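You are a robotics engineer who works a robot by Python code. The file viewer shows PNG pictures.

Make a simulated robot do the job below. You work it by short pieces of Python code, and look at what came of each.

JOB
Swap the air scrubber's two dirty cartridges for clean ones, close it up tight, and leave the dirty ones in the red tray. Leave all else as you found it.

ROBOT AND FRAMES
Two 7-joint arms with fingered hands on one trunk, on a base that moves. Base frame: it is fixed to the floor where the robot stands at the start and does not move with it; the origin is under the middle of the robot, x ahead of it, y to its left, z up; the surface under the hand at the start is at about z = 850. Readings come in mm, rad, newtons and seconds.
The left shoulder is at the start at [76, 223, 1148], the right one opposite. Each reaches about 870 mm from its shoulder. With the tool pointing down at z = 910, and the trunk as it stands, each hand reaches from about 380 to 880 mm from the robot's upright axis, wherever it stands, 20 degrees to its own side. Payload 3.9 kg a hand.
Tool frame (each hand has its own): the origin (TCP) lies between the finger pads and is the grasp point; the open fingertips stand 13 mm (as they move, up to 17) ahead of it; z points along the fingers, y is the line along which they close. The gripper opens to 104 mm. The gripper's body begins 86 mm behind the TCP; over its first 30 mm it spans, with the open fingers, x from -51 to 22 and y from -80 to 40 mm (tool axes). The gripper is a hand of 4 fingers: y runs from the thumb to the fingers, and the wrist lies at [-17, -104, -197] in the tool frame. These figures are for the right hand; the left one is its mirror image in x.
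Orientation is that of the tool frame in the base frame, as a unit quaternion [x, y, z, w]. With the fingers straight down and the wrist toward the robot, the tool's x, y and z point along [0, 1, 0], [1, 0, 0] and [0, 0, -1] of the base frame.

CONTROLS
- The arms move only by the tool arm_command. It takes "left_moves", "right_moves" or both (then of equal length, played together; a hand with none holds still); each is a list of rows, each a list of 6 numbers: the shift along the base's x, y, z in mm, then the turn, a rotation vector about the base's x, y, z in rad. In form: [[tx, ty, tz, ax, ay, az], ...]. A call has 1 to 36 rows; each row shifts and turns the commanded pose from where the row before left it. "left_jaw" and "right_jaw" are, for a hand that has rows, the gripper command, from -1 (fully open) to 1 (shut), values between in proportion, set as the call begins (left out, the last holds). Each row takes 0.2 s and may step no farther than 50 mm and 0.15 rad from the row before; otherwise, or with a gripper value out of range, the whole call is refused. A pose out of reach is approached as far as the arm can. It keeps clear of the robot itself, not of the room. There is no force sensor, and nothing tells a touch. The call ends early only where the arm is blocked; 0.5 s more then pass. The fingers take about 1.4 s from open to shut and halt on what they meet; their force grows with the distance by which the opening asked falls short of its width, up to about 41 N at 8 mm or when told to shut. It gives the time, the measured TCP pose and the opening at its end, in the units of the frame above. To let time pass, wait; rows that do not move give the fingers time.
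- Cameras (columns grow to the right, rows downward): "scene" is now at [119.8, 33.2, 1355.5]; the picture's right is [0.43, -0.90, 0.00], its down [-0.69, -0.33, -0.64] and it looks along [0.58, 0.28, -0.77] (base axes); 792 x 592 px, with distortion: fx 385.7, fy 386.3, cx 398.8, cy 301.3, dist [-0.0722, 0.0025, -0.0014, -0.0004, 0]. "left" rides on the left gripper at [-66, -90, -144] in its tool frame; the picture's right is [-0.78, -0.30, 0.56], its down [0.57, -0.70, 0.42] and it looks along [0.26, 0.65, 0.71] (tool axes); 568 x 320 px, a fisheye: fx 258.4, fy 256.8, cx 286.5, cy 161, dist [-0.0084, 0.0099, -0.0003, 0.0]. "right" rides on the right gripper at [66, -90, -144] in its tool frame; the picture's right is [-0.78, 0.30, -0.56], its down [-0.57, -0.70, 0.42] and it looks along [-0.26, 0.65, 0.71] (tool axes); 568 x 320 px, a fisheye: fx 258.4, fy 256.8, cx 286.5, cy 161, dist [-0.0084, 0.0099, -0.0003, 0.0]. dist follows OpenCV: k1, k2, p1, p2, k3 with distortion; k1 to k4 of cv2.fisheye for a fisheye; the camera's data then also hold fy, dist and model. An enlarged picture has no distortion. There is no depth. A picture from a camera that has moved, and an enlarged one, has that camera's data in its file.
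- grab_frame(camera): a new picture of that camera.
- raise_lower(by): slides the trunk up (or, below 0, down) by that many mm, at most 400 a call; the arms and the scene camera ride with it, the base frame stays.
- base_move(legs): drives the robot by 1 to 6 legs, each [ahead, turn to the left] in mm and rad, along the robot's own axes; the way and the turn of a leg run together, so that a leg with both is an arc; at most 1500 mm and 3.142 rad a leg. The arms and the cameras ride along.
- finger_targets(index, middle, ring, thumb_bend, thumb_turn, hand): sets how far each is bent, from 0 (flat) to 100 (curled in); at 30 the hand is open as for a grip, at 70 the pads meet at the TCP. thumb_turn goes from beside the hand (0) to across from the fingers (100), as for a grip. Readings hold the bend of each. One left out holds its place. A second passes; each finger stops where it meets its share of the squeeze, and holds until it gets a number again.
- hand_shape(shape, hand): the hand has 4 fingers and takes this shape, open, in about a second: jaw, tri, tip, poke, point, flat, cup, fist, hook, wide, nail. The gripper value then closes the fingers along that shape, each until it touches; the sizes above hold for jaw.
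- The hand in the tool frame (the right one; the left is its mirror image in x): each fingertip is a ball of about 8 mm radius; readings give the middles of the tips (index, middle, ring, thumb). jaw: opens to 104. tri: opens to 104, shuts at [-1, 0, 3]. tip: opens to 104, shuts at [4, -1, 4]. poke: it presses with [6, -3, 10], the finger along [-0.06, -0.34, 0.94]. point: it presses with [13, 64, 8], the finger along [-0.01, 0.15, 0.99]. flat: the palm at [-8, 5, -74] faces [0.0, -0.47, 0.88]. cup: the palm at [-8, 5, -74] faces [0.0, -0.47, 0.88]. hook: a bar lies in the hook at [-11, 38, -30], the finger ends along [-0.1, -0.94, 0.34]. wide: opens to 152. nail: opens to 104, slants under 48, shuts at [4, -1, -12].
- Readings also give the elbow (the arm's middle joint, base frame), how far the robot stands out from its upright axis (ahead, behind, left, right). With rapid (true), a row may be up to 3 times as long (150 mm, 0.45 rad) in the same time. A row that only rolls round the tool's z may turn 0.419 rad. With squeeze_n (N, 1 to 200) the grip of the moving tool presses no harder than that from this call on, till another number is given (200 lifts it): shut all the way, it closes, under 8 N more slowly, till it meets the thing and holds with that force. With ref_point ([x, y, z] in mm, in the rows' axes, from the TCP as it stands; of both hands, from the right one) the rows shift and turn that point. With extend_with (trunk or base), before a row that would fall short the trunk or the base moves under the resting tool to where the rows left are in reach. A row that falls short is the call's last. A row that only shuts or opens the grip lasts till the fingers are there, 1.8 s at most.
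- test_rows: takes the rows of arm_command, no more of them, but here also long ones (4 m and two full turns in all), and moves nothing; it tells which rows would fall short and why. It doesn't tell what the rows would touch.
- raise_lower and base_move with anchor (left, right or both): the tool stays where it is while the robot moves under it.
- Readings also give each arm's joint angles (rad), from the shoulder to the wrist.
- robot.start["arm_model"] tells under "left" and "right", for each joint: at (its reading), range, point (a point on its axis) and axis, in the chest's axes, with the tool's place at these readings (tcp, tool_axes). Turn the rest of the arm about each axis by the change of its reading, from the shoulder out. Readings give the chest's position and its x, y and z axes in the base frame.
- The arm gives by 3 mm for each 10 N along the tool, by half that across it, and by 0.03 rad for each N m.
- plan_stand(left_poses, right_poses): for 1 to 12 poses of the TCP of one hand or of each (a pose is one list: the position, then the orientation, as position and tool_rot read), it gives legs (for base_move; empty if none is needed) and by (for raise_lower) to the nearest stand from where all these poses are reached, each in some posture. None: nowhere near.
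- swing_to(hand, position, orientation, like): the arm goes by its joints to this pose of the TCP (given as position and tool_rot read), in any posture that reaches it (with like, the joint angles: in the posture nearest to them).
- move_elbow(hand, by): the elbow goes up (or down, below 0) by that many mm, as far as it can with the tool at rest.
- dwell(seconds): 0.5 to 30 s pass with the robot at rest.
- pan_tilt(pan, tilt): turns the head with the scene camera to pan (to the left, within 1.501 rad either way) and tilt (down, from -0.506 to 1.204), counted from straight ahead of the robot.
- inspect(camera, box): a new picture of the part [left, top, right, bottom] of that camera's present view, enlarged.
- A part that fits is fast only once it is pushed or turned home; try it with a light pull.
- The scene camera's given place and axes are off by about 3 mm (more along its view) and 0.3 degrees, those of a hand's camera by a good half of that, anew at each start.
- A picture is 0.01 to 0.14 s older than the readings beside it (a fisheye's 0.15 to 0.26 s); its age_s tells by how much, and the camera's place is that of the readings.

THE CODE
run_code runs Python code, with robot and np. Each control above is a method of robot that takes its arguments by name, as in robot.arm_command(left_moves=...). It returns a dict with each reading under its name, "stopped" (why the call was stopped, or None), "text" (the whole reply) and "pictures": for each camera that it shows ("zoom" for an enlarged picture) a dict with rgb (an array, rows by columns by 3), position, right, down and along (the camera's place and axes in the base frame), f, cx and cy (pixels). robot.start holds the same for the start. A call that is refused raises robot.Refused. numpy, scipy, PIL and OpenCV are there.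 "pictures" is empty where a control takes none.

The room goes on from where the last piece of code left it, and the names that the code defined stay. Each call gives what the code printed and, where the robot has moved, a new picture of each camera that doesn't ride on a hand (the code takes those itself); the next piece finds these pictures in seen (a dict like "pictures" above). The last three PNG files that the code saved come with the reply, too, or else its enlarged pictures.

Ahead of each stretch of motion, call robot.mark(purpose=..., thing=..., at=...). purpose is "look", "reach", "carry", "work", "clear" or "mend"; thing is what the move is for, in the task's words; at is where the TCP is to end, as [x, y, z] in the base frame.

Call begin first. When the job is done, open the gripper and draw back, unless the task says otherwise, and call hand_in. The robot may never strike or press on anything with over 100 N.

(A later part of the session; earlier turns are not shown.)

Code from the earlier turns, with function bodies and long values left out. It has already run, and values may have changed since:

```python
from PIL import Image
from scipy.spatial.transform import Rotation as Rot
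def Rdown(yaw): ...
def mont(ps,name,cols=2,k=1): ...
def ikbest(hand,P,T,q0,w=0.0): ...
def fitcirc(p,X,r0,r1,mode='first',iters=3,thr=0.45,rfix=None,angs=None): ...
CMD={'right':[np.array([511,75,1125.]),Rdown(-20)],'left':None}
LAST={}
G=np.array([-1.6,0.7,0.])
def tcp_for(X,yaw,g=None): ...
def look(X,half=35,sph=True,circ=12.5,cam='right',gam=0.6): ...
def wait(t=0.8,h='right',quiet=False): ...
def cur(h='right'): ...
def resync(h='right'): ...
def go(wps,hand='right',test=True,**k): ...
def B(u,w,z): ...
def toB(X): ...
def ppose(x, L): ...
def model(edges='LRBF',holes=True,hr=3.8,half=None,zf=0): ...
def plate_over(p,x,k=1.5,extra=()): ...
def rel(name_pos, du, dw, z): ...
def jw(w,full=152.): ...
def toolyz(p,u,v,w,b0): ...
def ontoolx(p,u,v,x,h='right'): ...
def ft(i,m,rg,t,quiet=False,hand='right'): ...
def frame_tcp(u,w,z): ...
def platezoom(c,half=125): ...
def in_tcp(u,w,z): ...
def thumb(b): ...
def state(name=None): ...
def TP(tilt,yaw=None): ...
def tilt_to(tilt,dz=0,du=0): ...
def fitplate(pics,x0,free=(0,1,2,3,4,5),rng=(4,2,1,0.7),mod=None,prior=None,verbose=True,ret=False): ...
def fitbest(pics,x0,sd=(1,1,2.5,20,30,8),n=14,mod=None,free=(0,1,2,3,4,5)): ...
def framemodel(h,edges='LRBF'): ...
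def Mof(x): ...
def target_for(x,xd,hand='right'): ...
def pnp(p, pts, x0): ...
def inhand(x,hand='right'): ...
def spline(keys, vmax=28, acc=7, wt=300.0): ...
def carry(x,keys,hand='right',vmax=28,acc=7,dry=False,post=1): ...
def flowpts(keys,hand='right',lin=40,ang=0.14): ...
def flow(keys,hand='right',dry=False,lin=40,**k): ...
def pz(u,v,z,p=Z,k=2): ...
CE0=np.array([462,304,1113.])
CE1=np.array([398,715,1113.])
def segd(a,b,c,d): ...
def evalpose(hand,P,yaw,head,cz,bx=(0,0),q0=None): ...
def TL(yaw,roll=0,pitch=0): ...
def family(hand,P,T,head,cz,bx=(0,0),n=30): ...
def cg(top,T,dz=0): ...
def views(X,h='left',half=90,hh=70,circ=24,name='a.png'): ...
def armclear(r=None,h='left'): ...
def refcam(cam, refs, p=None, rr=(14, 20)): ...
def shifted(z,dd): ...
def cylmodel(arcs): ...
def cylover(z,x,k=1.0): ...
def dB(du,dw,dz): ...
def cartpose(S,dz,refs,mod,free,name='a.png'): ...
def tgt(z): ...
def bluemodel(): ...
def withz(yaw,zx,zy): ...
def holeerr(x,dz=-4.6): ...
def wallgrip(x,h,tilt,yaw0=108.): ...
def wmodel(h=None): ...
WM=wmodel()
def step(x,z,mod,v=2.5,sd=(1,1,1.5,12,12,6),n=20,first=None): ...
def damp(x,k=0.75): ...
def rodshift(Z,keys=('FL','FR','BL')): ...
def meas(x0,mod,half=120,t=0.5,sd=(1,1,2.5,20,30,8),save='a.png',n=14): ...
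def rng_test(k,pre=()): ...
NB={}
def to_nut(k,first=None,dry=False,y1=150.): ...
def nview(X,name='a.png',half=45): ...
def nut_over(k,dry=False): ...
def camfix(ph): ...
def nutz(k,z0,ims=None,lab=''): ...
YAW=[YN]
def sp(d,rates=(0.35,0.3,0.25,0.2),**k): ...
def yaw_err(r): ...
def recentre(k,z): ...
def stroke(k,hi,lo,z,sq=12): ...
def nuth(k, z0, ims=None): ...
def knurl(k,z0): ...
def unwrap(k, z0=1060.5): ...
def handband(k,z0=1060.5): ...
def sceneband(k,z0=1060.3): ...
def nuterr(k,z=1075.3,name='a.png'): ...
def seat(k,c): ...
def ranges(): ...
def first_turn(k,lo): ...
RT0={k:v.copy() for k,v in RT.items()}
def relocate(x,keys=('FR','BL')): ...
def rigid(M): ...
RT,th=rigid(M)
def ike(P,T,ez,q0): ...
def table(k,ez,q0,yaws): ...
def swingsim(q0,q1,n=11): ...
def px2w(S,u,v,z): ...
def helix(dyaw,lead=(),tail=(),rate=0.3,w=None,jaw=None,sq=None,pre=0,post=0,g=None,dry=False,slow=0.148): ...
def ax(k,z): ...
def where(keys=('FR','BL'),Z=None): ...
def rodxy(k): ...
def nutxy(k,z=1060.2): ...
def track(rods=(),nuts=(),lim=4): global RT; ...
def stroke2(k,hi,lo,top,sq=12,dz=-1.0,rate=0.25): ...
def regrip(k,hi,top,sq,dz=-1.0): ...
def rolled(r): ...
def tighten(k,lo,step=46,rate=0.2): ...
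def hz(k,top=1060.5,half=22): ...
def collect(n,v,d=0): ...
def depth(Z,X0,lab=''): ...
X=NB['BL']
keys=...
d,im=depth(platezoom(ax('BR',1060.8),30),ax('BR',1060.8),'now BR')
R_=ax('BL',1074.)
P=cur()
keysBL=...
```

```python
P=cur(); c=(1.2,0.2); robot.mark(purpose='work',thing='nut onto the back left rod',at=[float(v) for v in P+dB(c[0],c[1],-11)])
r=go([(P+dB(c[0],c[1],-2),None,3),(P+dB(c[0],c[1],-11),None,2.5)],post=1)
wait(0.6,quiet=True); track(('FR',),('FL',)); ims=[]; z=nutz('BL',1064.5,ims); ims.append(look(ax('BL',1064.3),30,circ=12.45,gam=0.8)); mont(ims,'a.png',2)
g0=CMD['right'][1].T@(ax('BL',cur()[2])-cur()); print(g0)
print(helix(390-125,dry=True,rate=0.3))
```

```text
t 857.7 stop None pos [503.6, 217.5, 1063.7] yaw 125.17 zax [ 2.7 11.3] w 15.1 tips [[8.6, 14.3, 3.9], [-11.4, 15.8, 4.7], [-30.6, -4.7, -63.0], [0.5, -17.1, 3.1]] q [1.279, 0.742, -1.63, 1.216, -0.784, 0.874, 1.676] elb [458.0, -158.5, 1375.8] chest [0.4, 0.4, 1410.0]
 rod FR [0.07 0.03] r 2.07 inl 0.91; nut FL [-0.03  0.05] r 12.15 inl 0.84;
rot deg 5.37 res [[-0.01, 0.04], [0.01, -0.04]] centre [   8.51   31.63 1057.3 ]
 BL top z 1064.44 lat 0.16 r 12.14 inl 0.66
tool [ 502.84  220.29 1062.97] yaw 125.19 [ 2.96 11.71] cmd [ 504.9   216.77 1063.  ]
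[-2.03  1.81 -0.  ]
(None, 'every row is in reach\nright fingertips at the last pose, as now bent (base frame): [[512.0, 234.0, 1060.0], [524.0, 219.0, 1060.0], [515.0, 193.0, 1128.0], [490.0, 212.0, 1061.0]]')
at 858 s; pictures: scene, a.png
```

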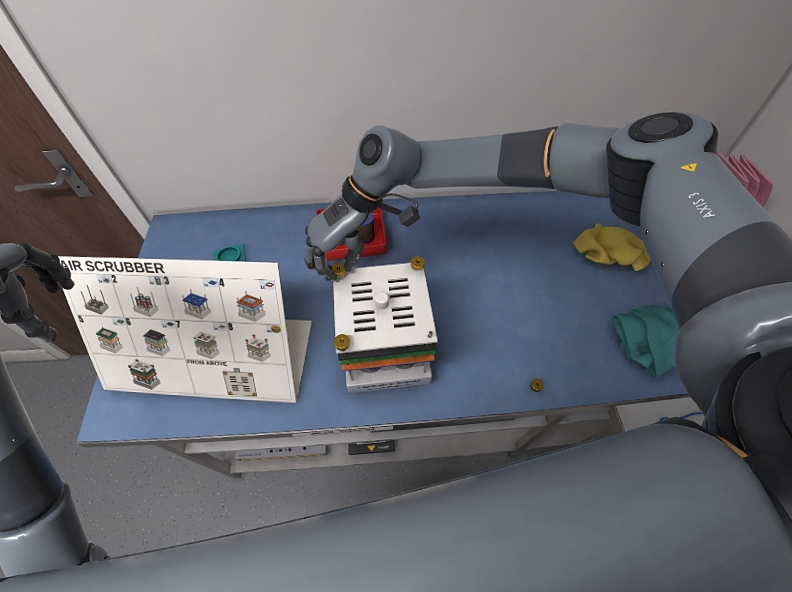

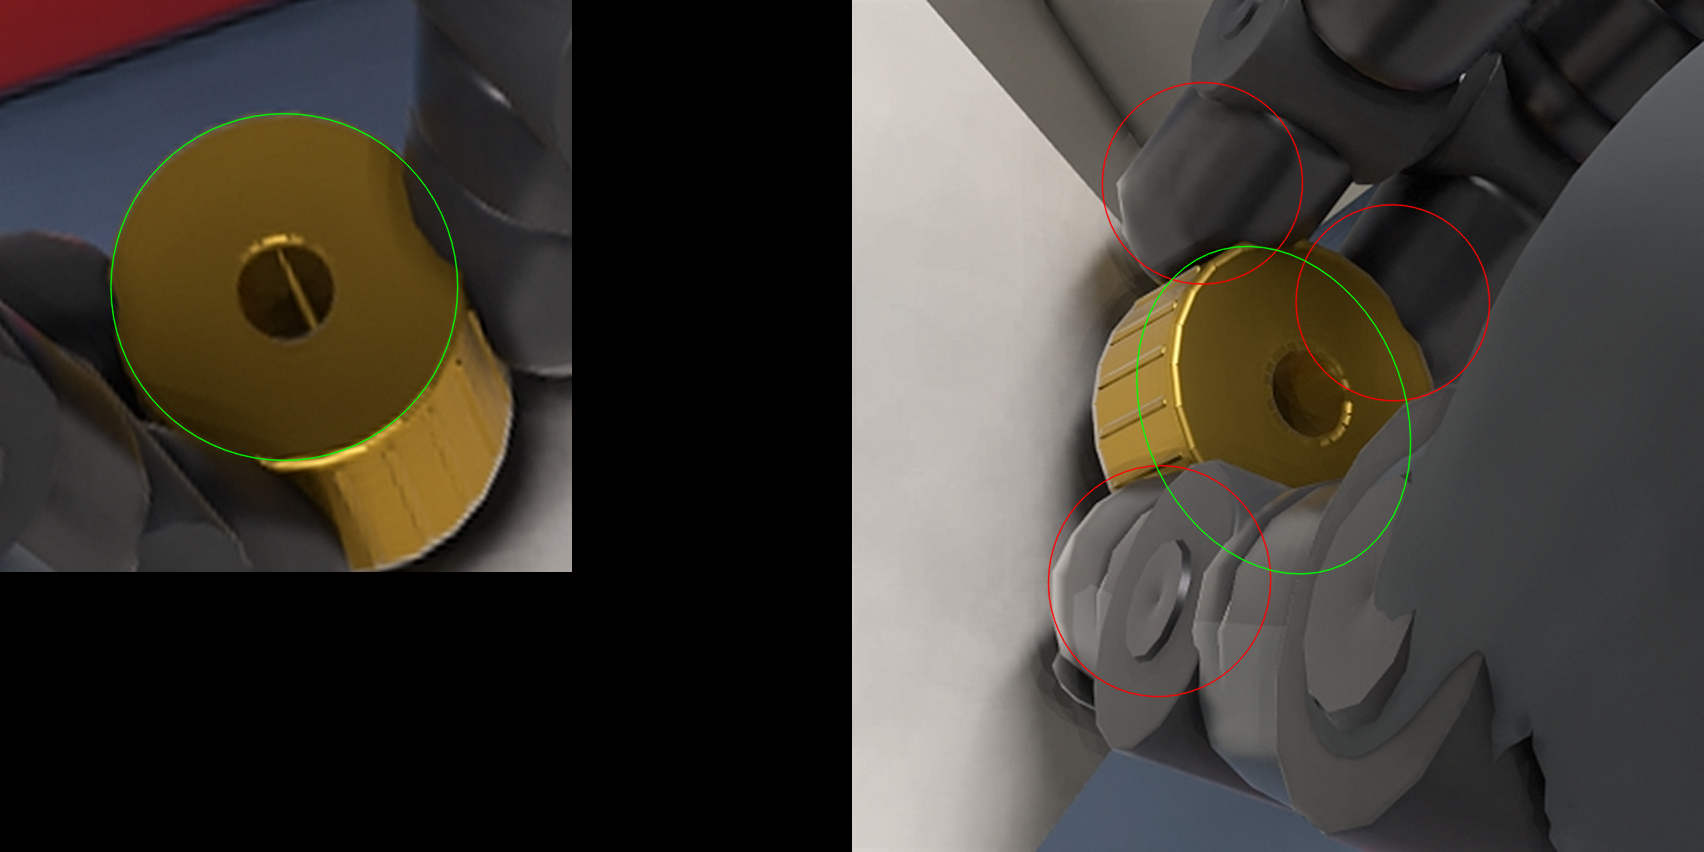

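```python
robot.mark(purpose='work',thing='back left nut, screwing on',at=[float(v) for v in tcp_for(ax('BL',1061.3),115)])
gm=(g0+G)/2; c=cur()+CMD['right'][1]@gm
r=helix(385-YAW[0],g=gm,lead=[c+[0,0,0.2]],rate=0.3); rolled(r)
r=helix(115-YAW[0],g=gm,lead=[ax('BL',1062.0)],tail=[ax('BL',1061.5)],rate=0.25,post=1); rolled(r)
wait(0.6,quiet=True); track(('FR',),('FL',)); ims=[]; z=nutz('BL',1063.8,ims); mont(ims,'a.png',1)
```

```text
Traceback (most recent call last):
  File "code220", line 3, in <module>
    r=helix(385-YAW[0],g=gm,lead=[c+[0,0,0.2]],rate=0.3); rolled(r)
  File "code201", line 12, in helix
    if bad is not None: raise RuntimeError(t)
                        ^^^^^^^^^^^^^^^^^^^^^
RuntimeError: right hand would fall short: row 7 (row 7: joint 3 at its end (1 is at the shoulder); short by 3.0 mm and 0.244 rad; another posture of the arm reaches the last pose; with extend_with the robot looks for a place from which the rows are in reach)
right fingertips at the last pose, as now bent (base frame): [[513.0, 234.0, 1060.0], [523.0, 218.0, 1060.0], [512.0, 193.0, 1128.0], [488.0, 214.0, 1061.0]]
at 858 s; pictures: scene
```

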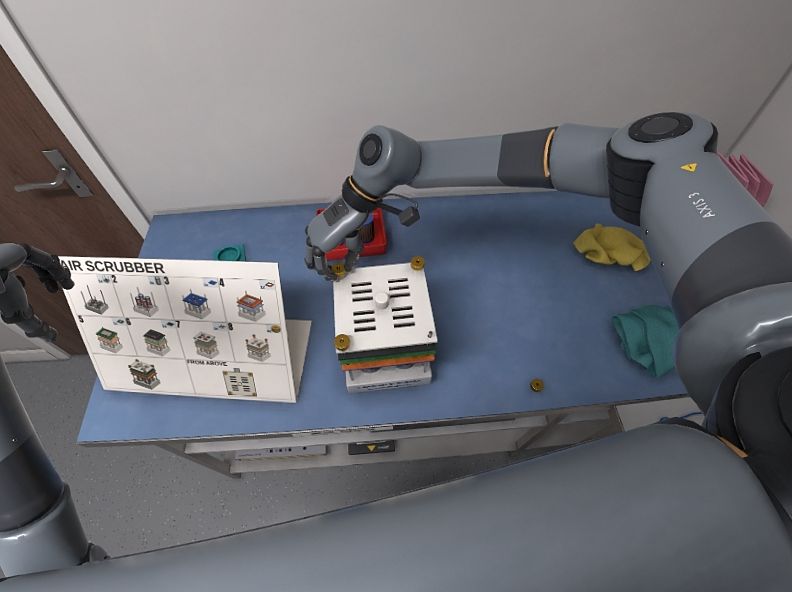

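```python
for rate in (0.35,0.3,0.25,0.2,0.15):
    for hi in (385,390):
        print(rate,hi,helix(hi-125,dry=True,rate=rate,g=gm)[1][:70].replace('\n',' '),'|',helix(hi-125,dry=True,rate=rate,lead=[ax('BL',1071),ax('BL',1078)],tail=[ax('BL',1071),ax('BL',1065),ax('BL',1063)])[1][:70].replace('\n',' '))
r=LAST['r']; q=np.array(r['right_joint angles']); o0=np.array(r['chest position'])
def scan(k,head,fwd=0,dz=0,yaws=range(115,391,25)):
    A_=Rot.from_euler('z',head).as_matrix(); o_=o0+A_@[fwd,0,dz]; qq=q.copy(); out=[]
    for y in yaws:
        qq,e,m=ikbest('right',A_.T@(tcp_for(ax(k,1061.),y)-o_),A_.T@Rdown(y),qq,w=0.3); out.append((y,qq.copy(),e,m))
    Q=np.array([t[1] for t in out])
    print(k,'head %.2f fwd %d'%(head,fwd),'min marg %.2f at %d'%min((t[3],t[0]) for t in out),'q4 %.2f..%.2f'%(Q[:,3].min(),Q[:,3].max()),'q6 %.2f..%.2f'%(Q[:,5].min(),Q[:,5].max()),'q3 min %.2f'%Q[:,2].min(),'q2 min %.2f'%Q[:,1].min(),'err %.1f'%max(t[2] for t in out))
for head in (0.428,0.6,0.75):
    for k in ('BL','BR','FR','FL'): scan(k,head)
```

```text
0.35 385 right hand would fall short: row 5 (row 5: joint 3 at its end (1 is at | every row is in reach right fingertips at the last pose, as now bent (
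0.35 390 right hand would fall short: row 6 (row 6: joint 3 at its end (1 is at | every row is in reach right fingertips at the last pose, as now bent (
0.3 385 right hand would fall short: row 6 (row 6: joint 3 at its end (1 is at | every row is in reach right fingertips at the last pose, as now bent (
0.3 390 right hand would fall short: row 6 (row 6: joint 3, 4 at its end (1 is | every row is in reach right fingertips at the last pose, as now bent (
0.25 385 every row is in reach right fingertips at the last pose, as now bent ( | every row is in reach right fingertips at the last pose, as now bent (
0.25 390 right hand would fall short: row 7 (row 7: joint 3 at its end (1 is at | every row is in reach right fingertips at the last pose, as now bent (
0.2 385 every row is in reach right fingertips at the last pose, as now bent ( | every row is in reach right fingertips at the last pose, as now bent (
0.2 390 every row is in reach right fingertips at the last pose, as now bent ( | every row is in reach right fingertips at the last pose, as now bent (
0.15 385 right hand would fall short: row 12 (row 12: joint 3 at its end (1 is  | every row is in reach right fingertips at the last pose, as now bent (
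0.15 390 right hand would fall short: row 12 (row 12: joint 3 at its end (1 is  | every row is in reach right fingertips at the last pose, as now bent (
BL head 0.43 fwd 0 min marg 0.11 at 215 q4 0.16..1.67 q6 0.74..1.86 q3 min -2.46 q2 min -0.03 err 0.4
BR head 0.43 fwd 0 min marg 0.33 at 215 q4 0.88..1.91 q6 0.72..1.68 q3 min -2.04 q2 min 0.55 err 0.0
FR head 0.43 fwd 0 min marg 0.13 at 390 q4 1.59..2.39 q6 0.58..1.57 q3 min -2.18 q2 min 0.69 err 0.0
FL head 0.43 fwd 0 min marg 0.41 at 240 q4 1.24..2.07 q6 0.42..1.59 q3 min -2.04 q2 min 0.23 err 0.0
BL head 0.60 fwd 0 min marg 0.30 at 240 q4 0.75..1.83 q6 0.66..1.71 q3 min -2.06 q2 min 0.39 err 0.0
BR head 0.60 fwd 0 min marg 0.37 at 215 q4 1.13..2.06 q6 0.76..1.63 q3 min -2.01 q2 min 0.85 err 0.0
FR head 0.60 fwd 0 min marg 0.01 at 390 q4 1.75..2.50 q6 0.49..1.57 q3 min -2.38 q2 min 0.92 err 0.0
FL head 0.60 fwd 0 min marg 0.32 at 390 q4 1.43..2.20 q6 0.36..1.57 q3 min -2.10 q2 min 0.45 err 0.0
BL head 0.75 fwd 0 min marg 0.35 at 240 q4 1.00..1.97 q6 0.60..1.66 q3 min -2.03 q2 min 0.66 err 0.0
BR head 0.75 fwd 0 min marg 0.35 at 390 q4 1.29..2.17 q6 0.69..1.62 q3 min -1.98 q2 min 1.11 err 0.0
FR head 0.75 fwd 0 min marg 0.00 at 390 q4 1.87..2.51 q6 0.39..1.58 q3 min -2.57 q2 min 1.09 err 20.3
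FL head 0.75 fwd 0 min marg 0.21 at 390 q4 1.58..2.31 q6 0.33..1.57 q3 min -2.16 q2 min 0.64 err 0.0
at 858 s; pictures: scene
```

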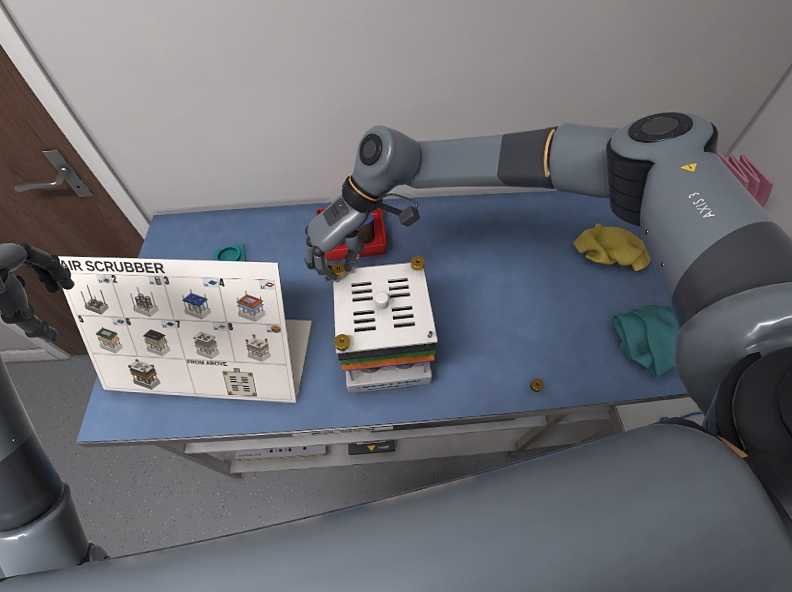

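```python
print([l for l in LAST['r']['text'].split('\n') if 'stands out' in l or 'base' in l.lower()][:4])
r=helix(102-YAW[0],g=gm,lead=[ax('BL',1062.3),ax('BL',1061.8)],rate=0.16,post=1); rolled(r)
go([],w=36,quiet=True)
r=helix(130-YAW[0],lead=[ax('BL',1070),ax('BL',1078),ax('BL',1084)])
wait(0.5,quiet=True); z=nutz('BL',1064.2)
robot.mark(purpose='reach',thing='back left nut, a stand from which the arm can turn it',at=[float(v) for v in cur()])
r=robot.base_move(legs=[[0,0.14]],anchor='right'); LAST['r']=r; print(r['text'][:900]); r=wait(0.6); P_old=cur(); resync(); print(cur()-P_old)
track(('FR',),('FL',)); ims=[]; z=nutz('BL',1064.2,ims); mont(ims,'a.png',1)
```

```text
['stands out: [651.0, 244.0, 419.0, 413.0]']
yaw 102 rows 4 dt 1.0 err [-1.1  0.5  1.8] yawerr 0.2 w 15.0 q [1.34, 0.846, -1.733, 1.419, -0.881, 0.538, 2.133] elb 1401.5 chest 1410.0
   tips y [ 14.3  15.8 -17.1] bend 65.0 64.0 63.0 off 1.2
yaw 130 rows 4 dt 1.1 err [0.2 0.1 1.2] yawerr -0.0 w 35.5 q [1.307, 0.74, -1.609, 1.204, -0.777, 0.96, 1.623] elb 1382.9 chest 1410.1
 BL top z 1064.54 lat 0.08 r 12.22 inl 0.80
time_s: 864.5
left_position: [196.2, 558.2, 1210.1]
left_tool_rot: [0.455, 0.891, -0.004, 0.001]
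left_gripper_width: 62.3
left_shape: tri
left_bend: [46.0, 46.0, 95.0, 46.0, 99.0]
left_fingertips: [[-10.0, 37.6, 4.7], [11.3, 39.0, 4.1], [30.0, -6.8, -53.7], [0.6, -39.5, 3.4]]
left_joint angles: [0.093, 0.379, 0.291, 2.356, 0.438, -1.848, 0.14]
left_elbow: [-71.8, 348.8, 1149.5]
right_position: [504.3, 218.0, 1084.6]
right_tool_rot: [-0.342, 0.94, 0.004, 0.005]
right_gripper_width: 35.5
right_shape: tri
right_bend: [56.0, 56.0, 95.0, 56.0, 100.0]
right_fingertips: [[8.7, 24.7, 3.8], [-11.4, 25.6, 4.3], [-30.6, -7.3, -54.6], [0.3, -27.1, 3.0]]
right_joint angles: [1.269, 0.976, -1.63, 1.377, -0.766, 0.885, 1.646]
right_elbow: [482.5, -162.9, 1399.7]
trunk travel left (down, up): [-863.0, 77.0]
robot x, y, heading: [1.2, -0.3, 0.56]
stands out: [633.0, 235.0, 419.0, 468.0]
chest position: [
t 865.1 stop None pos [504.5, 217.7, 1084.5] yaw 129.99 zax [ 6.7 10.9] w 35.5 tips [[8.7, 24.7, 3.8], [-11.4, 25.6, 4.3], [-30.6, -7.3, -54.6], [0.3, -27.1, 3.0]] q [1.269, 0.974, -1.63, 1.375, -0.766, 0.885, 1.646] elb [480.2, -158.6, 1399.1] chest [-0.4, 0.5, 1410.0]
resync [ 503.81  218.92 1084.31] 129.98721175704097 [ 6.66 10.93] spread [0.36 0.15 0.31]
[-0.95  1.07  0.31]
 rod FR [ 0.15 -0.02] r 2.05 inl 0.88; nut FL [-0.01  0.06] r 12.14 inl 0.81;
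rot deg 5.33 res [[-0.02, 0.07], [0.02, -0.07]] centre [   8.63   31.66 1057.3 ]
 BL top z 1064.49 lat 0.22 r 12.22 inl 0.81
at 865 s; pictures: scene, a.png
```

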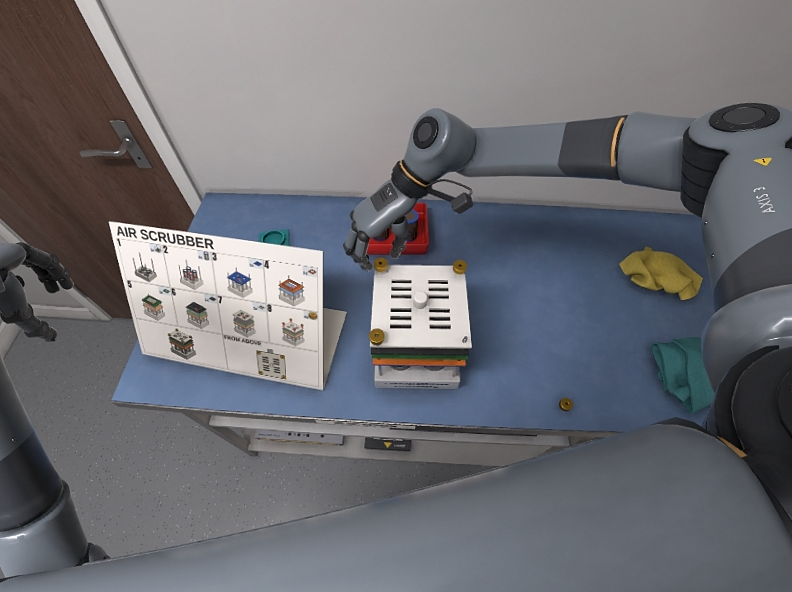

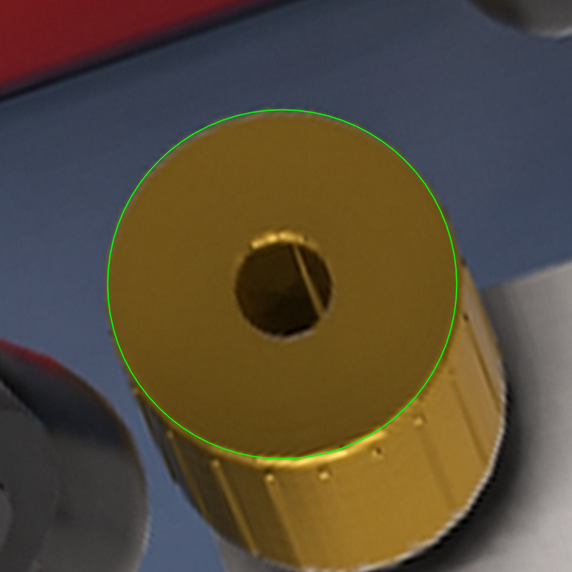

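```python
CMD['right'][1]=Rdown(130.); YAW[0]=130.
for rate in (0.35,0.3,0.25,0.2):
    print(rate,helix(390-130,dry=True,rate=rate,lead=[ax('BL',1080)],tail=[ax('BL',1072),ax('BL',1065),ax('BL',1063)])[1][:70].replace('\n',' '))
def grab(k,sq):
    r=go([],jaw=1,sq=sq,post=1,quiet=True); w0=r['right_gripper_width']; tp=np.array(r['right_fingertips'])
    print(' grip',w0,tp[[0,1,3],1],r['right_bend'])
    if not(11<w0<23) or abs(tp[0,1]-tp[1,1])>5: raise RuntimeError('odd grip')
robot.mark(purpose='work',thing='back left nut, screwing on',at=[float(v) for v in tcp_for(ax('BL',1062.),115)])
helix(390-130,rate=0.35,lead=[ax('BL',1080)],tail=[ax('BL',1072),ax('BL',1065.3),ax('BL',1063.3)])
grab('BL',12)
r=helix(115-390,lead=[ax('BL',1062.4)],tail=[ax('BL',1062.0)],rate=0.25,post=1); rolled(r)
wait(0.6,quiet=True); track(('FR',),('FL',)); ims=[]; z=nutz('BL',1063.7,ims); mont(ims,'a.png',1)
```

```text
0.35 every row is in reach right fingertips at the last pose, as now bent (
0.3 every row is in reach right fingertips at the last pose, as now bent (
0.25 every row is in reach right fingertips at the last pose, as now bent (
0.2 every row is in reach right fingertips at the last pose, as now bent (
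yaw 390 rows 16 dt 4.2 err [0.4 0.1 0.1] yawerr -0.0 w 35.5 q [1.845, 0.752, -2.135, 1.787, -2.18, 0.787, -1.307] elb 1521.5 chest 1411.6
 grip 17.0 [ 14.2  15.2 -18.8] [64.0, 65.0, 98.0, 63.0, 100.0]
yaw 115 rows 22 dt 4.8 err [0.9 0.5 0.6] yawerr 0.2 w 15.6 q [1.176, 1.011, -1.571, 1.447, -0.902, 0.7, 1.916] elb 1384.1 chest 1411.6
   tips y [ 14.2  15.2 -16.5] bend 64.0 65.0 63.0 off 1.1
 rod FR [ 0.08 -0.09] r 2.05 inl 0.91; nut FL [-0.09 -0.1 ] r 12.12 inl 0.81;
rot deg 5.33 res [[-0.03, 0.08], [0.03, -0.08]] centre [   8.62   31.56 1057.3 ]
 BL top z 1063.69 lat 0.28 r 12.15 inl 0.79
at 876 s; pictures: scene, a.png
```

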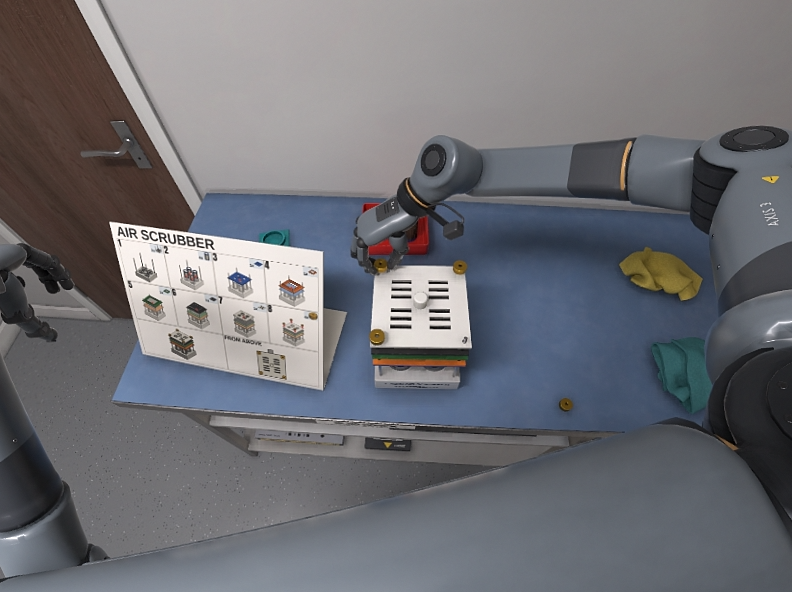

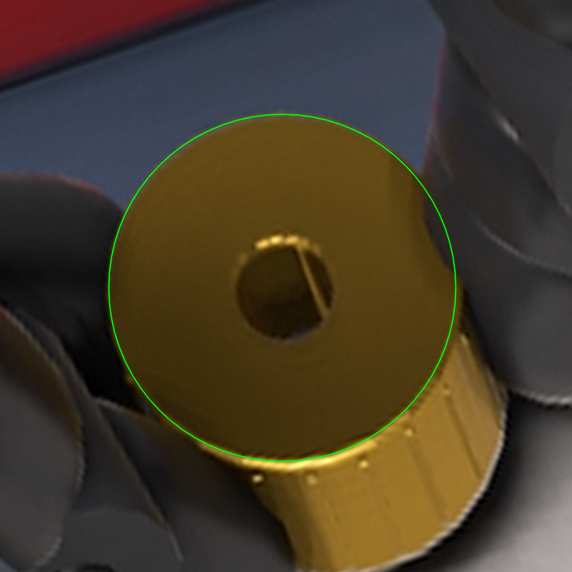

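```python
ims=[]; top=1063.7
for i in range(3):
    r=stroke2('BL',390,115,top); 
    if rolled(r): print('rolled'); break
    track(('FR',),('FL',)); top-=0.764; nutz('BL',top,ims)
d,im=depth(platezoom(ax('BL',top),30),ax('BL',top),'BL'); ims.append(im); mont(ims,'a.png',2)
```

```text
yaw 390 rows 17 dt 3.9 err [ 1.6 -0.3  0. ] yawerr -0.0 w 35.6 q [1.808, 0.78, -2.091, 1.791, -2.196, 0.812, -1.335] elb 1515.4 chest 1409.1
 grip 17.4 [ 16.1  16.2 -18.1]
yaw 115 rows 22 dt 4.6 err [ 1.5 -1.4  0.6] yawerr -0.5 w 16.4 q [1.136, 1.012, -1.511, 1.447, -0.956, 0.717, 1.948] elb 1376.1 chest 1410.8
 after [ 16.1  15.5 -16.5]
   tips y [ 16.1  15.5 -16.5] bend 64.0 64.0 63.0 off 2.1
 rod FR [0.08 0.07] r 2.02 inl 0.88; nut FL [-0.02  0.02] r 12.15 inl 0.80;
rot deg 5.34 res [[-0.02, 0.05], [0.02, -0.05]] centre [   8.64   31.61 1057.3 ]
 BL top z 1062.99 lat 0.26 r 12.13 inl 0.80
yaw 390 rows 17 dt 3.9 err [-0.1 -1.9  1.5] yawerr 0.1 w 35.5 q [1.768, 0.799, -2.047, 1.791, -2.21, 0.841, -1.367] elb 1507.5 chest 1411.3
 grip 17.8 [ 15.8  15.8 -17.6]
yaw 115 rows 22 dt 4.6 err [ 0.8  1.2 -1.1] yawerr -0.3 w 16.7 q [1.103, 1.0, -1.456, 1.435, -1.011, 0.752, 1.976] elb 1366.2 chest 1409.9
 after [ 15.8  14.7 -17.6]
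   tips y [ 15.8  14.7 -17.6] bend 64.0 65.0 64.0 off 1.4
 rod FR [-0. -0.] r 2.03 inl 0.88; nut FL [-0.12  0.  ] r 12.15 inl 0.83;
rot deg 5.33 res [[-0.02, 0.05], [0.02, -0.05]] centre [   8.59   31.61 1057.3 ]
 BL top z 1062.15 lat 0.17 r 12.12 inl 0.76
yaw 390 rows 17 dt 3.9 err [ 0.8 -0.5 -0.4] yawerr 0.2 w 35.8 q [1.745, 0.82, -2.019, 1.796, -2.217, 0.853, -1.389] elb 1498.8 chest 1408.8
 grip 16.9 [ 15.3  14.5 -18.1]
yaw 115 rows 22 dt 4.7 err [ 1.7  0.7 -0.5] yawerr -0.3 w 16.7 q [1.052, 0.991, -1.381, 1.431, -1.073, 0.78, 1.998] elb 1355.5 chest 1409.6
 after [ 15.3  14.9 -16.9]
   tips y [ 15.3  14.9 -16.9] bend 64.0 65.0 63.0 off 1.8
 rod FR [ 0.22 -0.02] r 2.05 inl 0.91; nut FL [ 0.05 -0.02] r 12.15 inl 0.81;
rot deg 5.33 res [[-0.03, 0.08], [0.03, -0.08]] centre [   8.73   31.59 1057.3 ]
 BL top z 1061.31 lat 0.12 r 12.11 inl 0.69
BL rod tip below hole edge 3.67 tan 0.79 inl 1.00 score 17
at 912 s; pictures: scene, a.png
```

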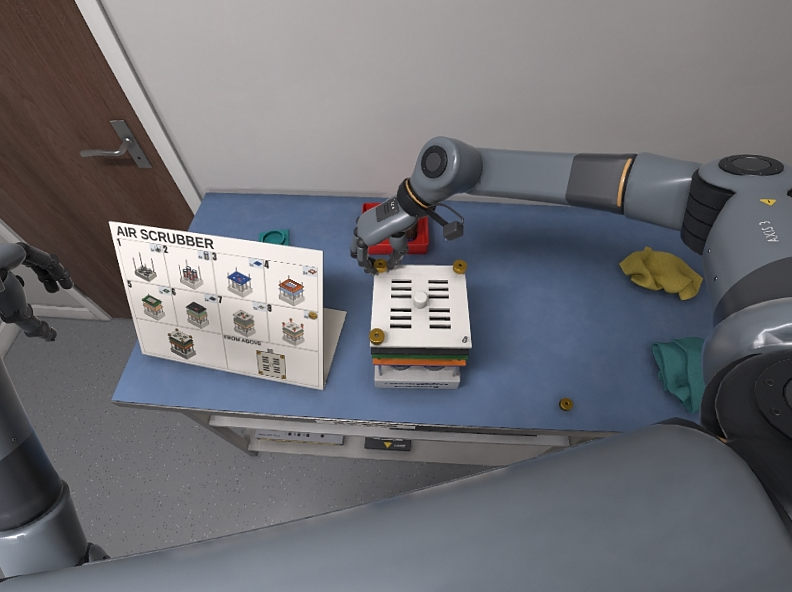

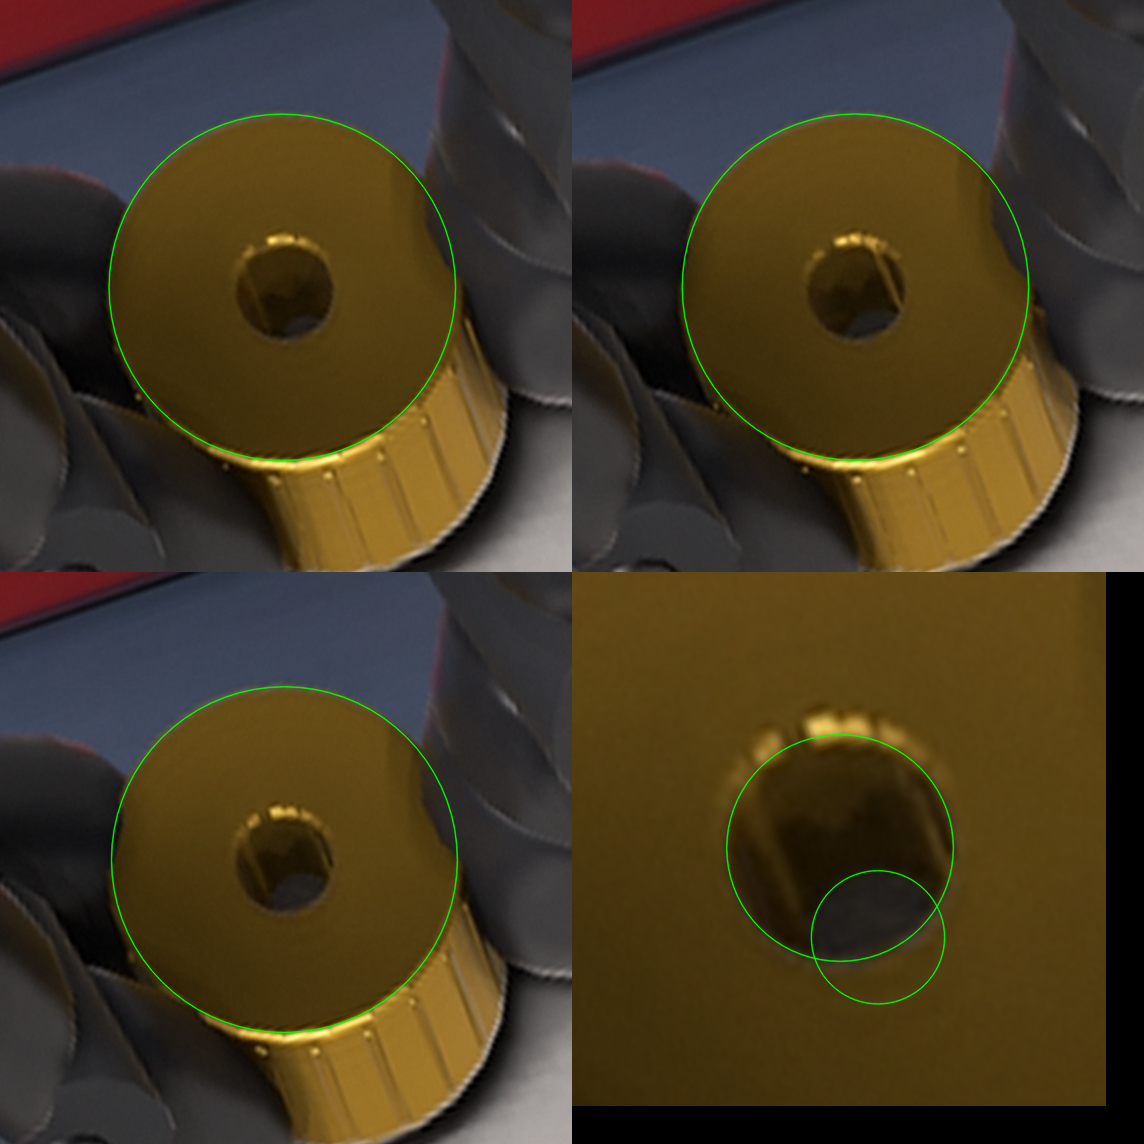

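```python
r=regrip('BL',402,1061.3,16,dz=-1.0)
r=helix(250-YAW[0],lead=[ax('BL',1059.9)],tail=[ax('BL',1059.6)],rate=0.25)
hit=rolled(r) or tighten('BL',102,step=50,rate=0.22)
wait(0.6,quiet=True); track(('FR',),('FL',)); ims=[]
for k in ('BL','FL','BR'): ims.append(depth(platezoom(ax(k,1060.5),30),ax(k,1060.5),k)[1])
mont(ims,'d.png',3); x=meas(np.r_[8,31,1045.3,4,-3,93.],WM,t=0,save=None)
```

```text
yaw 402 rows 18 dt 4.0 err [ 0.5 -0.5 -0.4] yawerr 0.2 w 36.0 q [1.723, 0.885, -2.018, 1.812, -2.264, 0.707, -1.574] elb 1498.6 chest 1409.8
 grip 14.2 [ 14.   15.8 -17.8] [64.0, 65.0, 98.0, 63.0, 100.0]
yaw 250 rows 12 dt 2.9 err [ 0.9 -0.5 -0.3] yawerr -0.1 w 10.6 q [1.401, 0.344, -1.635, 0.703, -1.401, 1.871, -0.054] elb 1370.1 chest 1406.7
   tips y [  9.4  12.  -12.9] bend 68.0 68.0 64.0 off 1.0
yaw 201 rows 4 dt 1.3 err [ 0.4 -0.9  0.7] yawerr 0.0 w 8.5 q [1.26, 0.461, -1.447, 0.679, -1.154, 1.763, 0.618] elb 1346.5 chest 1407.5
   tips y [  9.4  11.7 -13.9] bend 68.0 67.0 65.0 off 1.0
yaw 151 rows 4 dt 1.3 err [-1.   0.9  1.2] yawerr 0.0 w 6.9 q [1.073, 0.764, -1.286, 1.096, -1.045, 1.292, 1.389] elb 1332.3 chest 1408.0
   tips y [  9.8  10.3 -14.2] bend 67.0 68.0 65.0 off 1.3
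yaw 102 rows 4 dt 1.3 err [-1.   1.6 -0.1] yawerr -0.1 w 5.5 q [1.014, 1.035, -1.33, 1.52, -1.251, 0.675, 2.323] elb 1355.3 chest 1406.9
   tips y [  9.8  11.1 -14.2] bend 66.0 68.0 65.0 off 1.8
 rod FR [-0.11  0.04] r 2.02 inl 0.88; nut FL [-0.2  -0.05] r 12.14 inl 0.82;
rot deg 5.36 res [[-0.02, 0.05], [0.02, -0.05]] centre [   8.53   31.58 1057.3 ]
BL rod tip below hole edge 2.82 tan 0.80 inl 1.00 score 20
FL rod tip below hole edge 2.36 tan 0.53 inl 1.00 score 63
BR rod tip below hole edge 3.63 tan 0.82 inl 1.00 score 25
plate u 7.60 w 30.68 z 1045.35 tiltu 4.3 tiltw -6.1 yaw 95.1 mrad inl 367
at 926 s; pictures: scene, d.png
```

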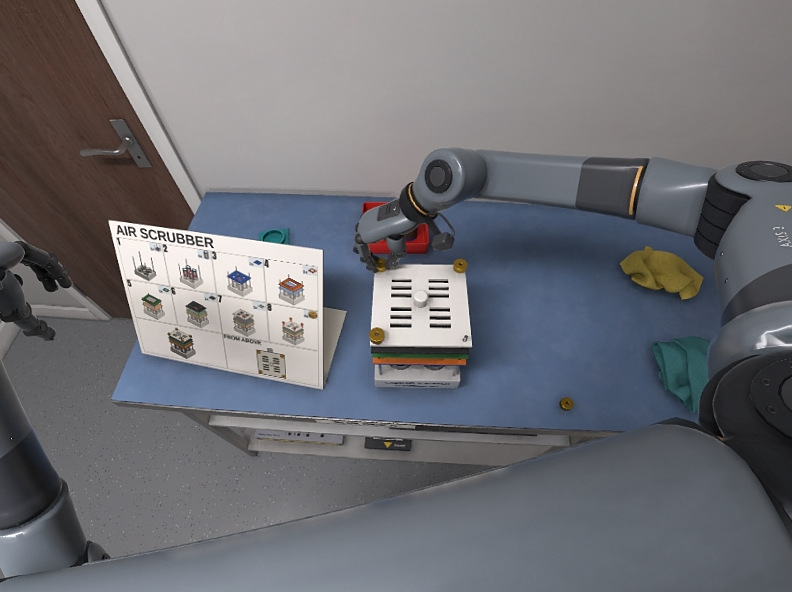

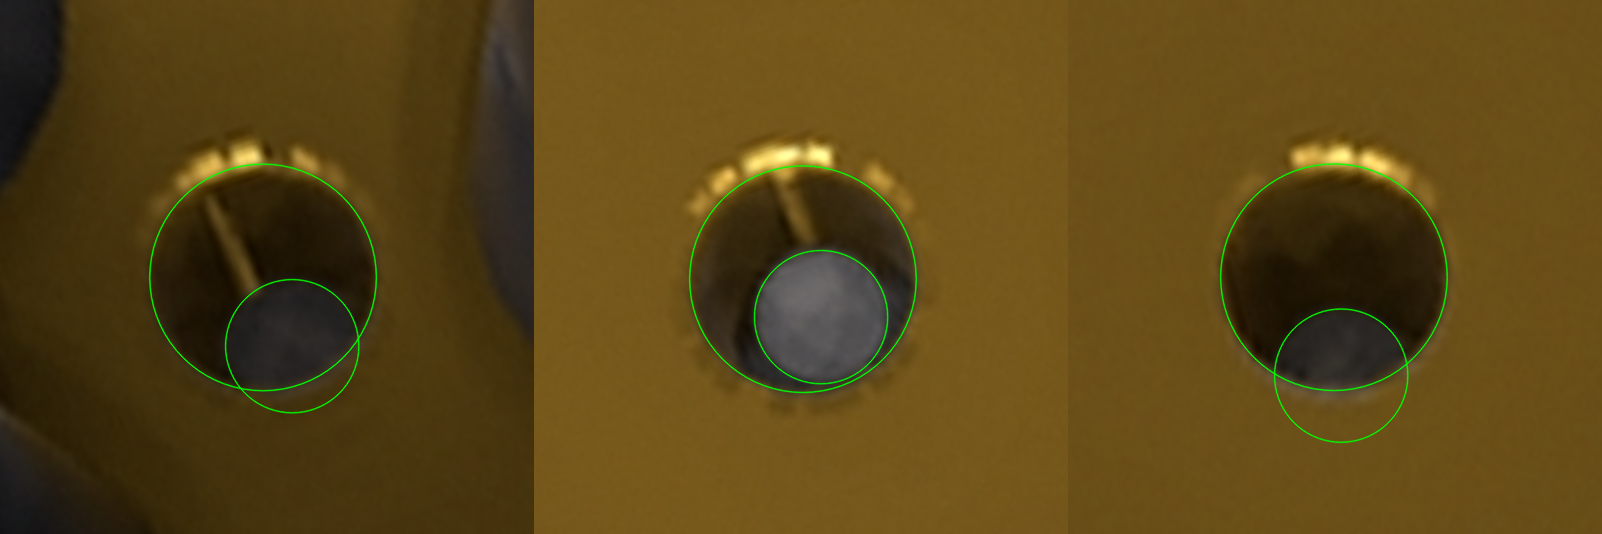

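```python
X=fitcirc(platezoom(NB['FR'],30),NB['FR'],10.5,14)[0]; print(toB(X)); NB['FR']=X
P=cur()
keys=[(P+[0,0,14],None,14),(P+dB(20,0,38),108,30),(B(110,45,1105),125),(B(240,-25,1060),145),(tcp_for(X+dB(-12,4,95),150),150),(tcp_for(X+[0,0,26],150),150,35),(tcp_for(np.r_[X[:2],862.3],150),150,9)]
print(flow(keys,dry=True))
robot.mark(purpose='clear',thing='back left nut',at=[float(v) for v in P+dB(20,0,38)])
go([],w=36,quiet=True)
robot.mark(purpose='reach',thing='last nut on the bench',at=[float(v) for v in tcp_for(np.r_[X[:2],862.3],150)])
r=flow(keys,post=1); YAW[0]=150.; wait(0.5,quiet=True); state(); nview(NB['FR'],'a.png')
```

```text
[319.67 -57.89 864.  ]
(23, 'every row is in reach')
t 932.9 stop None pos [437.5, -194.8, 863.3] yaw 150.00 zax [ 3.7 13.7] w 37.4 tips [[9.0, 26.1, 4.0], [-11.1, 26.1, 4.4], [-29.8, -7.3, -53.9], [0.2, -27.2, 2.6]] q [0.297, 1.396, -1.351, 1.367, -0.812, 0.969, 0.522] elb [377.7, -354.4, 1335.7] chest [0.2, 0.4, 1408.8]
[56.0, 56.0, 95.0, 55.0, 100.0] [[309.24 -83.51 859.27]
 [294.37 -69.98 859.15]
 [303.76 -33.07 917.57]
 [338.62 -38.17 860.6 ]] tcp [320.2  -58.17 863.3 ] cmd [321.32 -58.44 862.3 ]
cam tcp [317.68 -57.69 861.74] cam in cmd frame [  65.27  -89.45 -142.8 ]
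tool [ 437.43 -192.23  861.74] yaw 150.16 [ 5.23 13.86] cmd [ 437.47 -195.95  862.3 ]
at 933 s; pictures: scene, a.png
```

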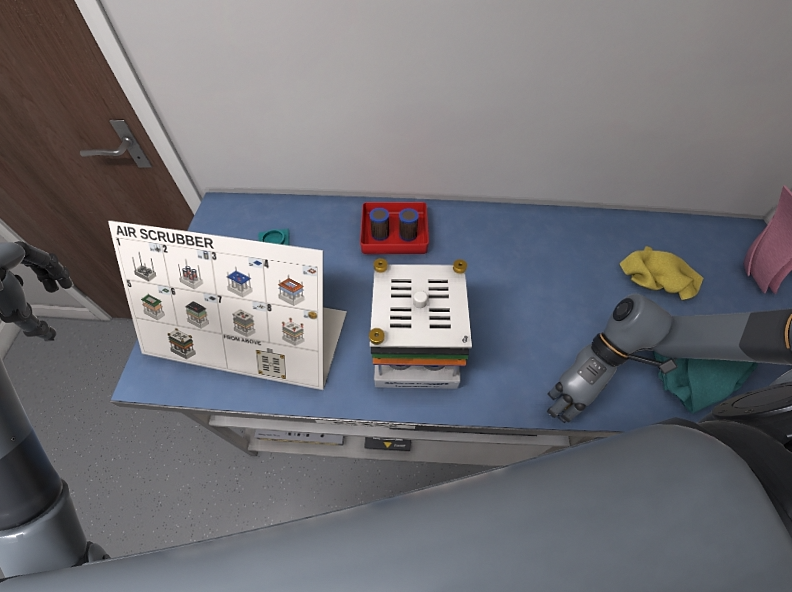

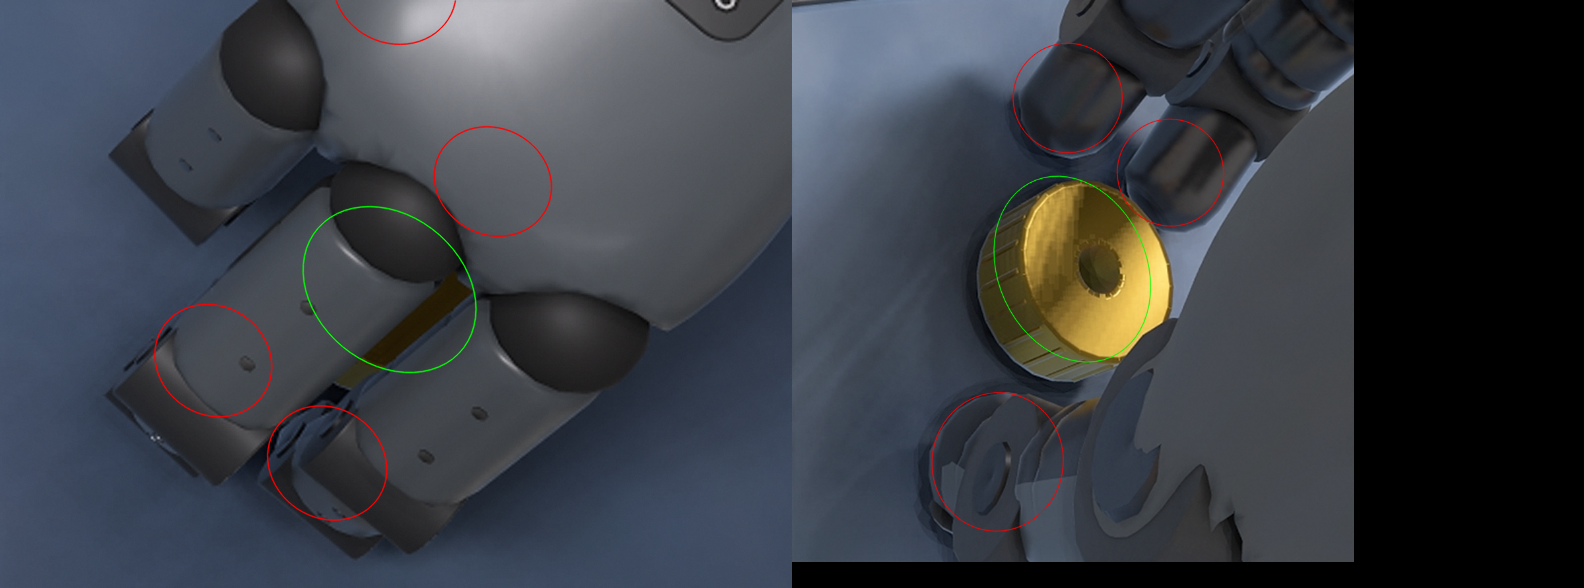

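```python
r=go([],jaw=1,sq=15,post=3,quiet=True); tp=np.array(r['right_fingertips']); print(r['right_gripper_width'],tp[[0,1,3],1])
assert 13<r['right_gripper_width']<22
R_=ax('FR',1074.); P=cur()
keys=[(P+[0,0,8],None,8),(P+dB(-4,0,60),148,28),(B(230,-45,1060),130),(tcp_for(R_+dB(60,0,27),118),118),(tcp_for(R_+[0,0,17],112),112,22),(tcp_for(R_,112),112,7)]
print(flow(keys,dry=True))
robot.mark(purpose='carry',thing='nut to the front right rod',at=[float(v) for v in tcp_for(ax('FR',1063.),112)])
r=flow(keys,post=1); YAW[0]=112.; wait(0.6,quiet=True)
for k,z in (('FL',1060.2),('BL',1060.45)): X_,rr,fr=nutxy(k,z); print(k,(toB(X_)-toB(RT[k]))[:2],rr,fr)
e=nuterr('FR')
```

```text
13.9 [ 14.5  13.4 -19.9]
(17, 'every row is in reach')
t 938.3 stop None pos [411.9, 37.9, 1074.7] yaw 112.26 zax [6.7 7.4] w 15.0 tips [[7.7, 14.5, 4.2], [-11.4, 13.4, 3.9], [-29.1, -4.4, -63.5], [0.3, -18.4, 2.8]] q [0.557, 1.627, -1.126, 2.107, -1.089, 0.611, 1.927] elb [389.5, -351.3, 1422.7] chest [0.5, 0.4, 1408.7]
FL [-0.04 -0.02] 12.142337591479802 0.7888888888888889
BL [-0.15  0.05] 12.190040733828507 0.8
nut off [0.59 0.87 0.  ] 12.19029130416155 0.7111111111111111
at 939 s; pictures: scene, a.png
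```

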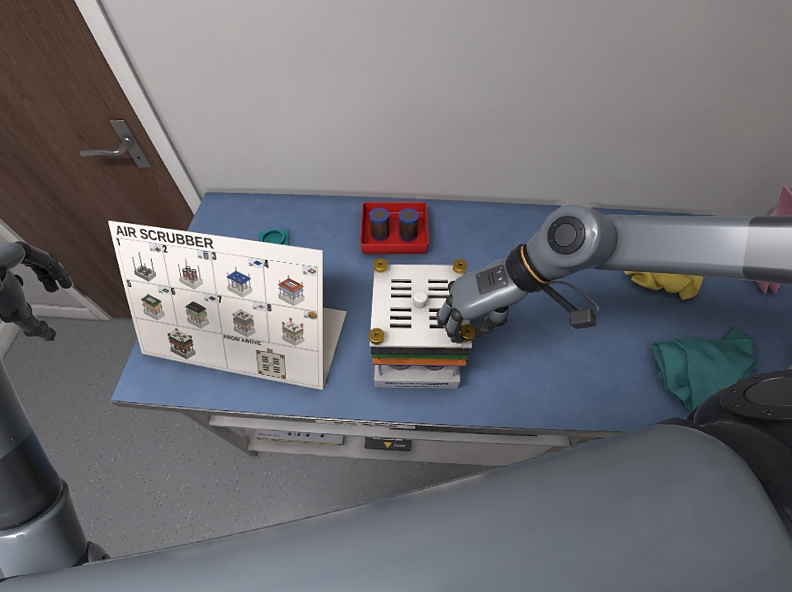

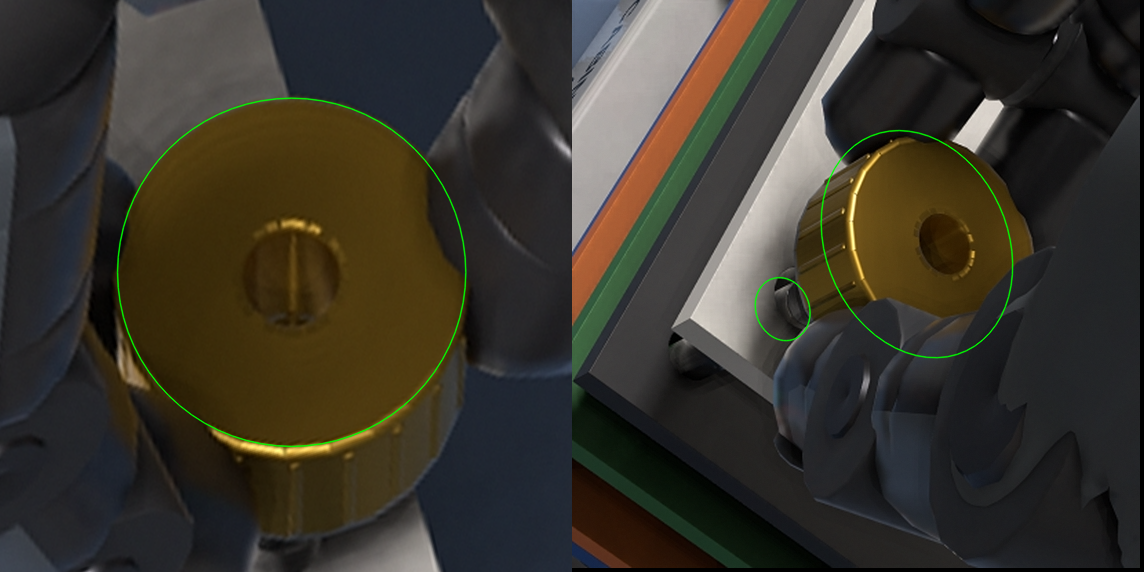

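```python
P=cur(); c=(-0.5,-0.6); robot.mark(purpose='work',thing='nut onto the front right rod',at=[float(v) for v in P+dB(c[0],c[1],-11)])
r=go([(P+dB(c[0],c[1],-2),None,3),(P+dB(c[0],c[1],-11),None,2.5)],post=1)
wait(0.6,quiet=True)
NZ=dict(FL=1060.2,BL=1060.45,BR=1061.15,FR=1060.5)
def track2(ks,lim=4):
    global RT
    M={}
    for k in ks:
        X,rr,fr=nutxy(k,NZ[k]); print(' nut',k,(toB(X)-toB(RT[k]))[:2].round(2),'r %.2f inl %.2f'%(rr,fr),end=';')
        if fr>0.6 and 11.9<rr<12.6: M[k]=X
    print()
    if len(M)<2: raise RuntimeError('lost')
    N,th=rigid(M); d=max(np.linalg.norm(N[k]-RT[k]) for k in RT); RT=N
    if d>lim: raise RuntimeError('moved %.1f'%d)
track2(('FL','BL','BR')); ims=[]; z=nutz('FR',1064.5,ims); mont(ims,'a.png',1)
g0=CMD['right'][1].T@(ax('FR',cur()[2])-cur()); print(g0)
for hi in (390,370,350,330,310): print(hi,helix(hi-112,dry=True,rate=0.3)[1][:110].replace('\n',' '))
r=LAST['r']; q=np.array(r['right_joint angles']); o0=np.array(r['chest position'])
for hi in (391,366,341): scan('FR',0.565,yaws=range(115,hi,25))
```

```text
t 940.2 stop None pos [410.0, 38.0, 1064.0] yaw 112.37 zax [6.7 7.4] w 14.0 tips [[8.5, 13.0, 3.7], [-11.2, 12.4, 3.1], [-29.1, -4.4, -63.5], [0.2, -16.2, 2.0]] q [0.546, 1.602, -1.138, 2.089, -1.105, 0.599, 1.92] elb [391.5, -349.5, 1413.6] chest [0.1, 0.4, 1408.7]
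 nut FL [ 0.01 -0.01] r 12.15 inl 0.82; nut BL [-0.1  0.1] r 12.18 inl 0.83; nut BR [-0.08  0.06] r 12.19 inl 0.80;
rot deg 5.38 res [[0.04, 0.04], [-0.06, -0.04], [0.02, 0.01]] centre [   8.49   31.64 1057.3 ]
 FR top z 1064.53 lat 0.01 r 12.11 inl 0.52
[-2.2   0.11  0.  ]
390 every row is in reach right fingertips at the last pose, as now bent (base frame): [[418.0, 54.0, 1059.0], [42
370 every row is in reach right fingertips at the last pose, as now bent (base frame): [[423.0, 51.0, 1059.0], [42
350 every row is in reach right fingertips at the last pose, as now bent (base frame): [[426.0, 47.0, 1059.0], [42
330 every row is in reach right fingertips at the last pose, as now bent (base frame): [[428.0, 41.0, 1059.0], [41
310 every row is in reach right fingertips at the last pose, as now bent (base frame): [[427.0, 36.0, 1059.0], [41
FR head 0.56 fwd 0 min marg 0.03 at 390 q4 1.71..2.48 q6 0.65..1.62 q3 min -2.34 q2 min 0.88 err 0.0
FR head 0.56 fwd 0 min marg 0.12 at 365 q4 1.71..2.39 q6 0.65..1.62 q3 min -2.25 q2 min 0.88 err 0.0
FR head 0.56 fwd 0 min marg 0.26 at 340 q4 1.71..2.26 q6 0.65..1.62 q3 min -2.11 q2 min 0.88 err 0.0
at 941 s; pictures: scene, a.png
```

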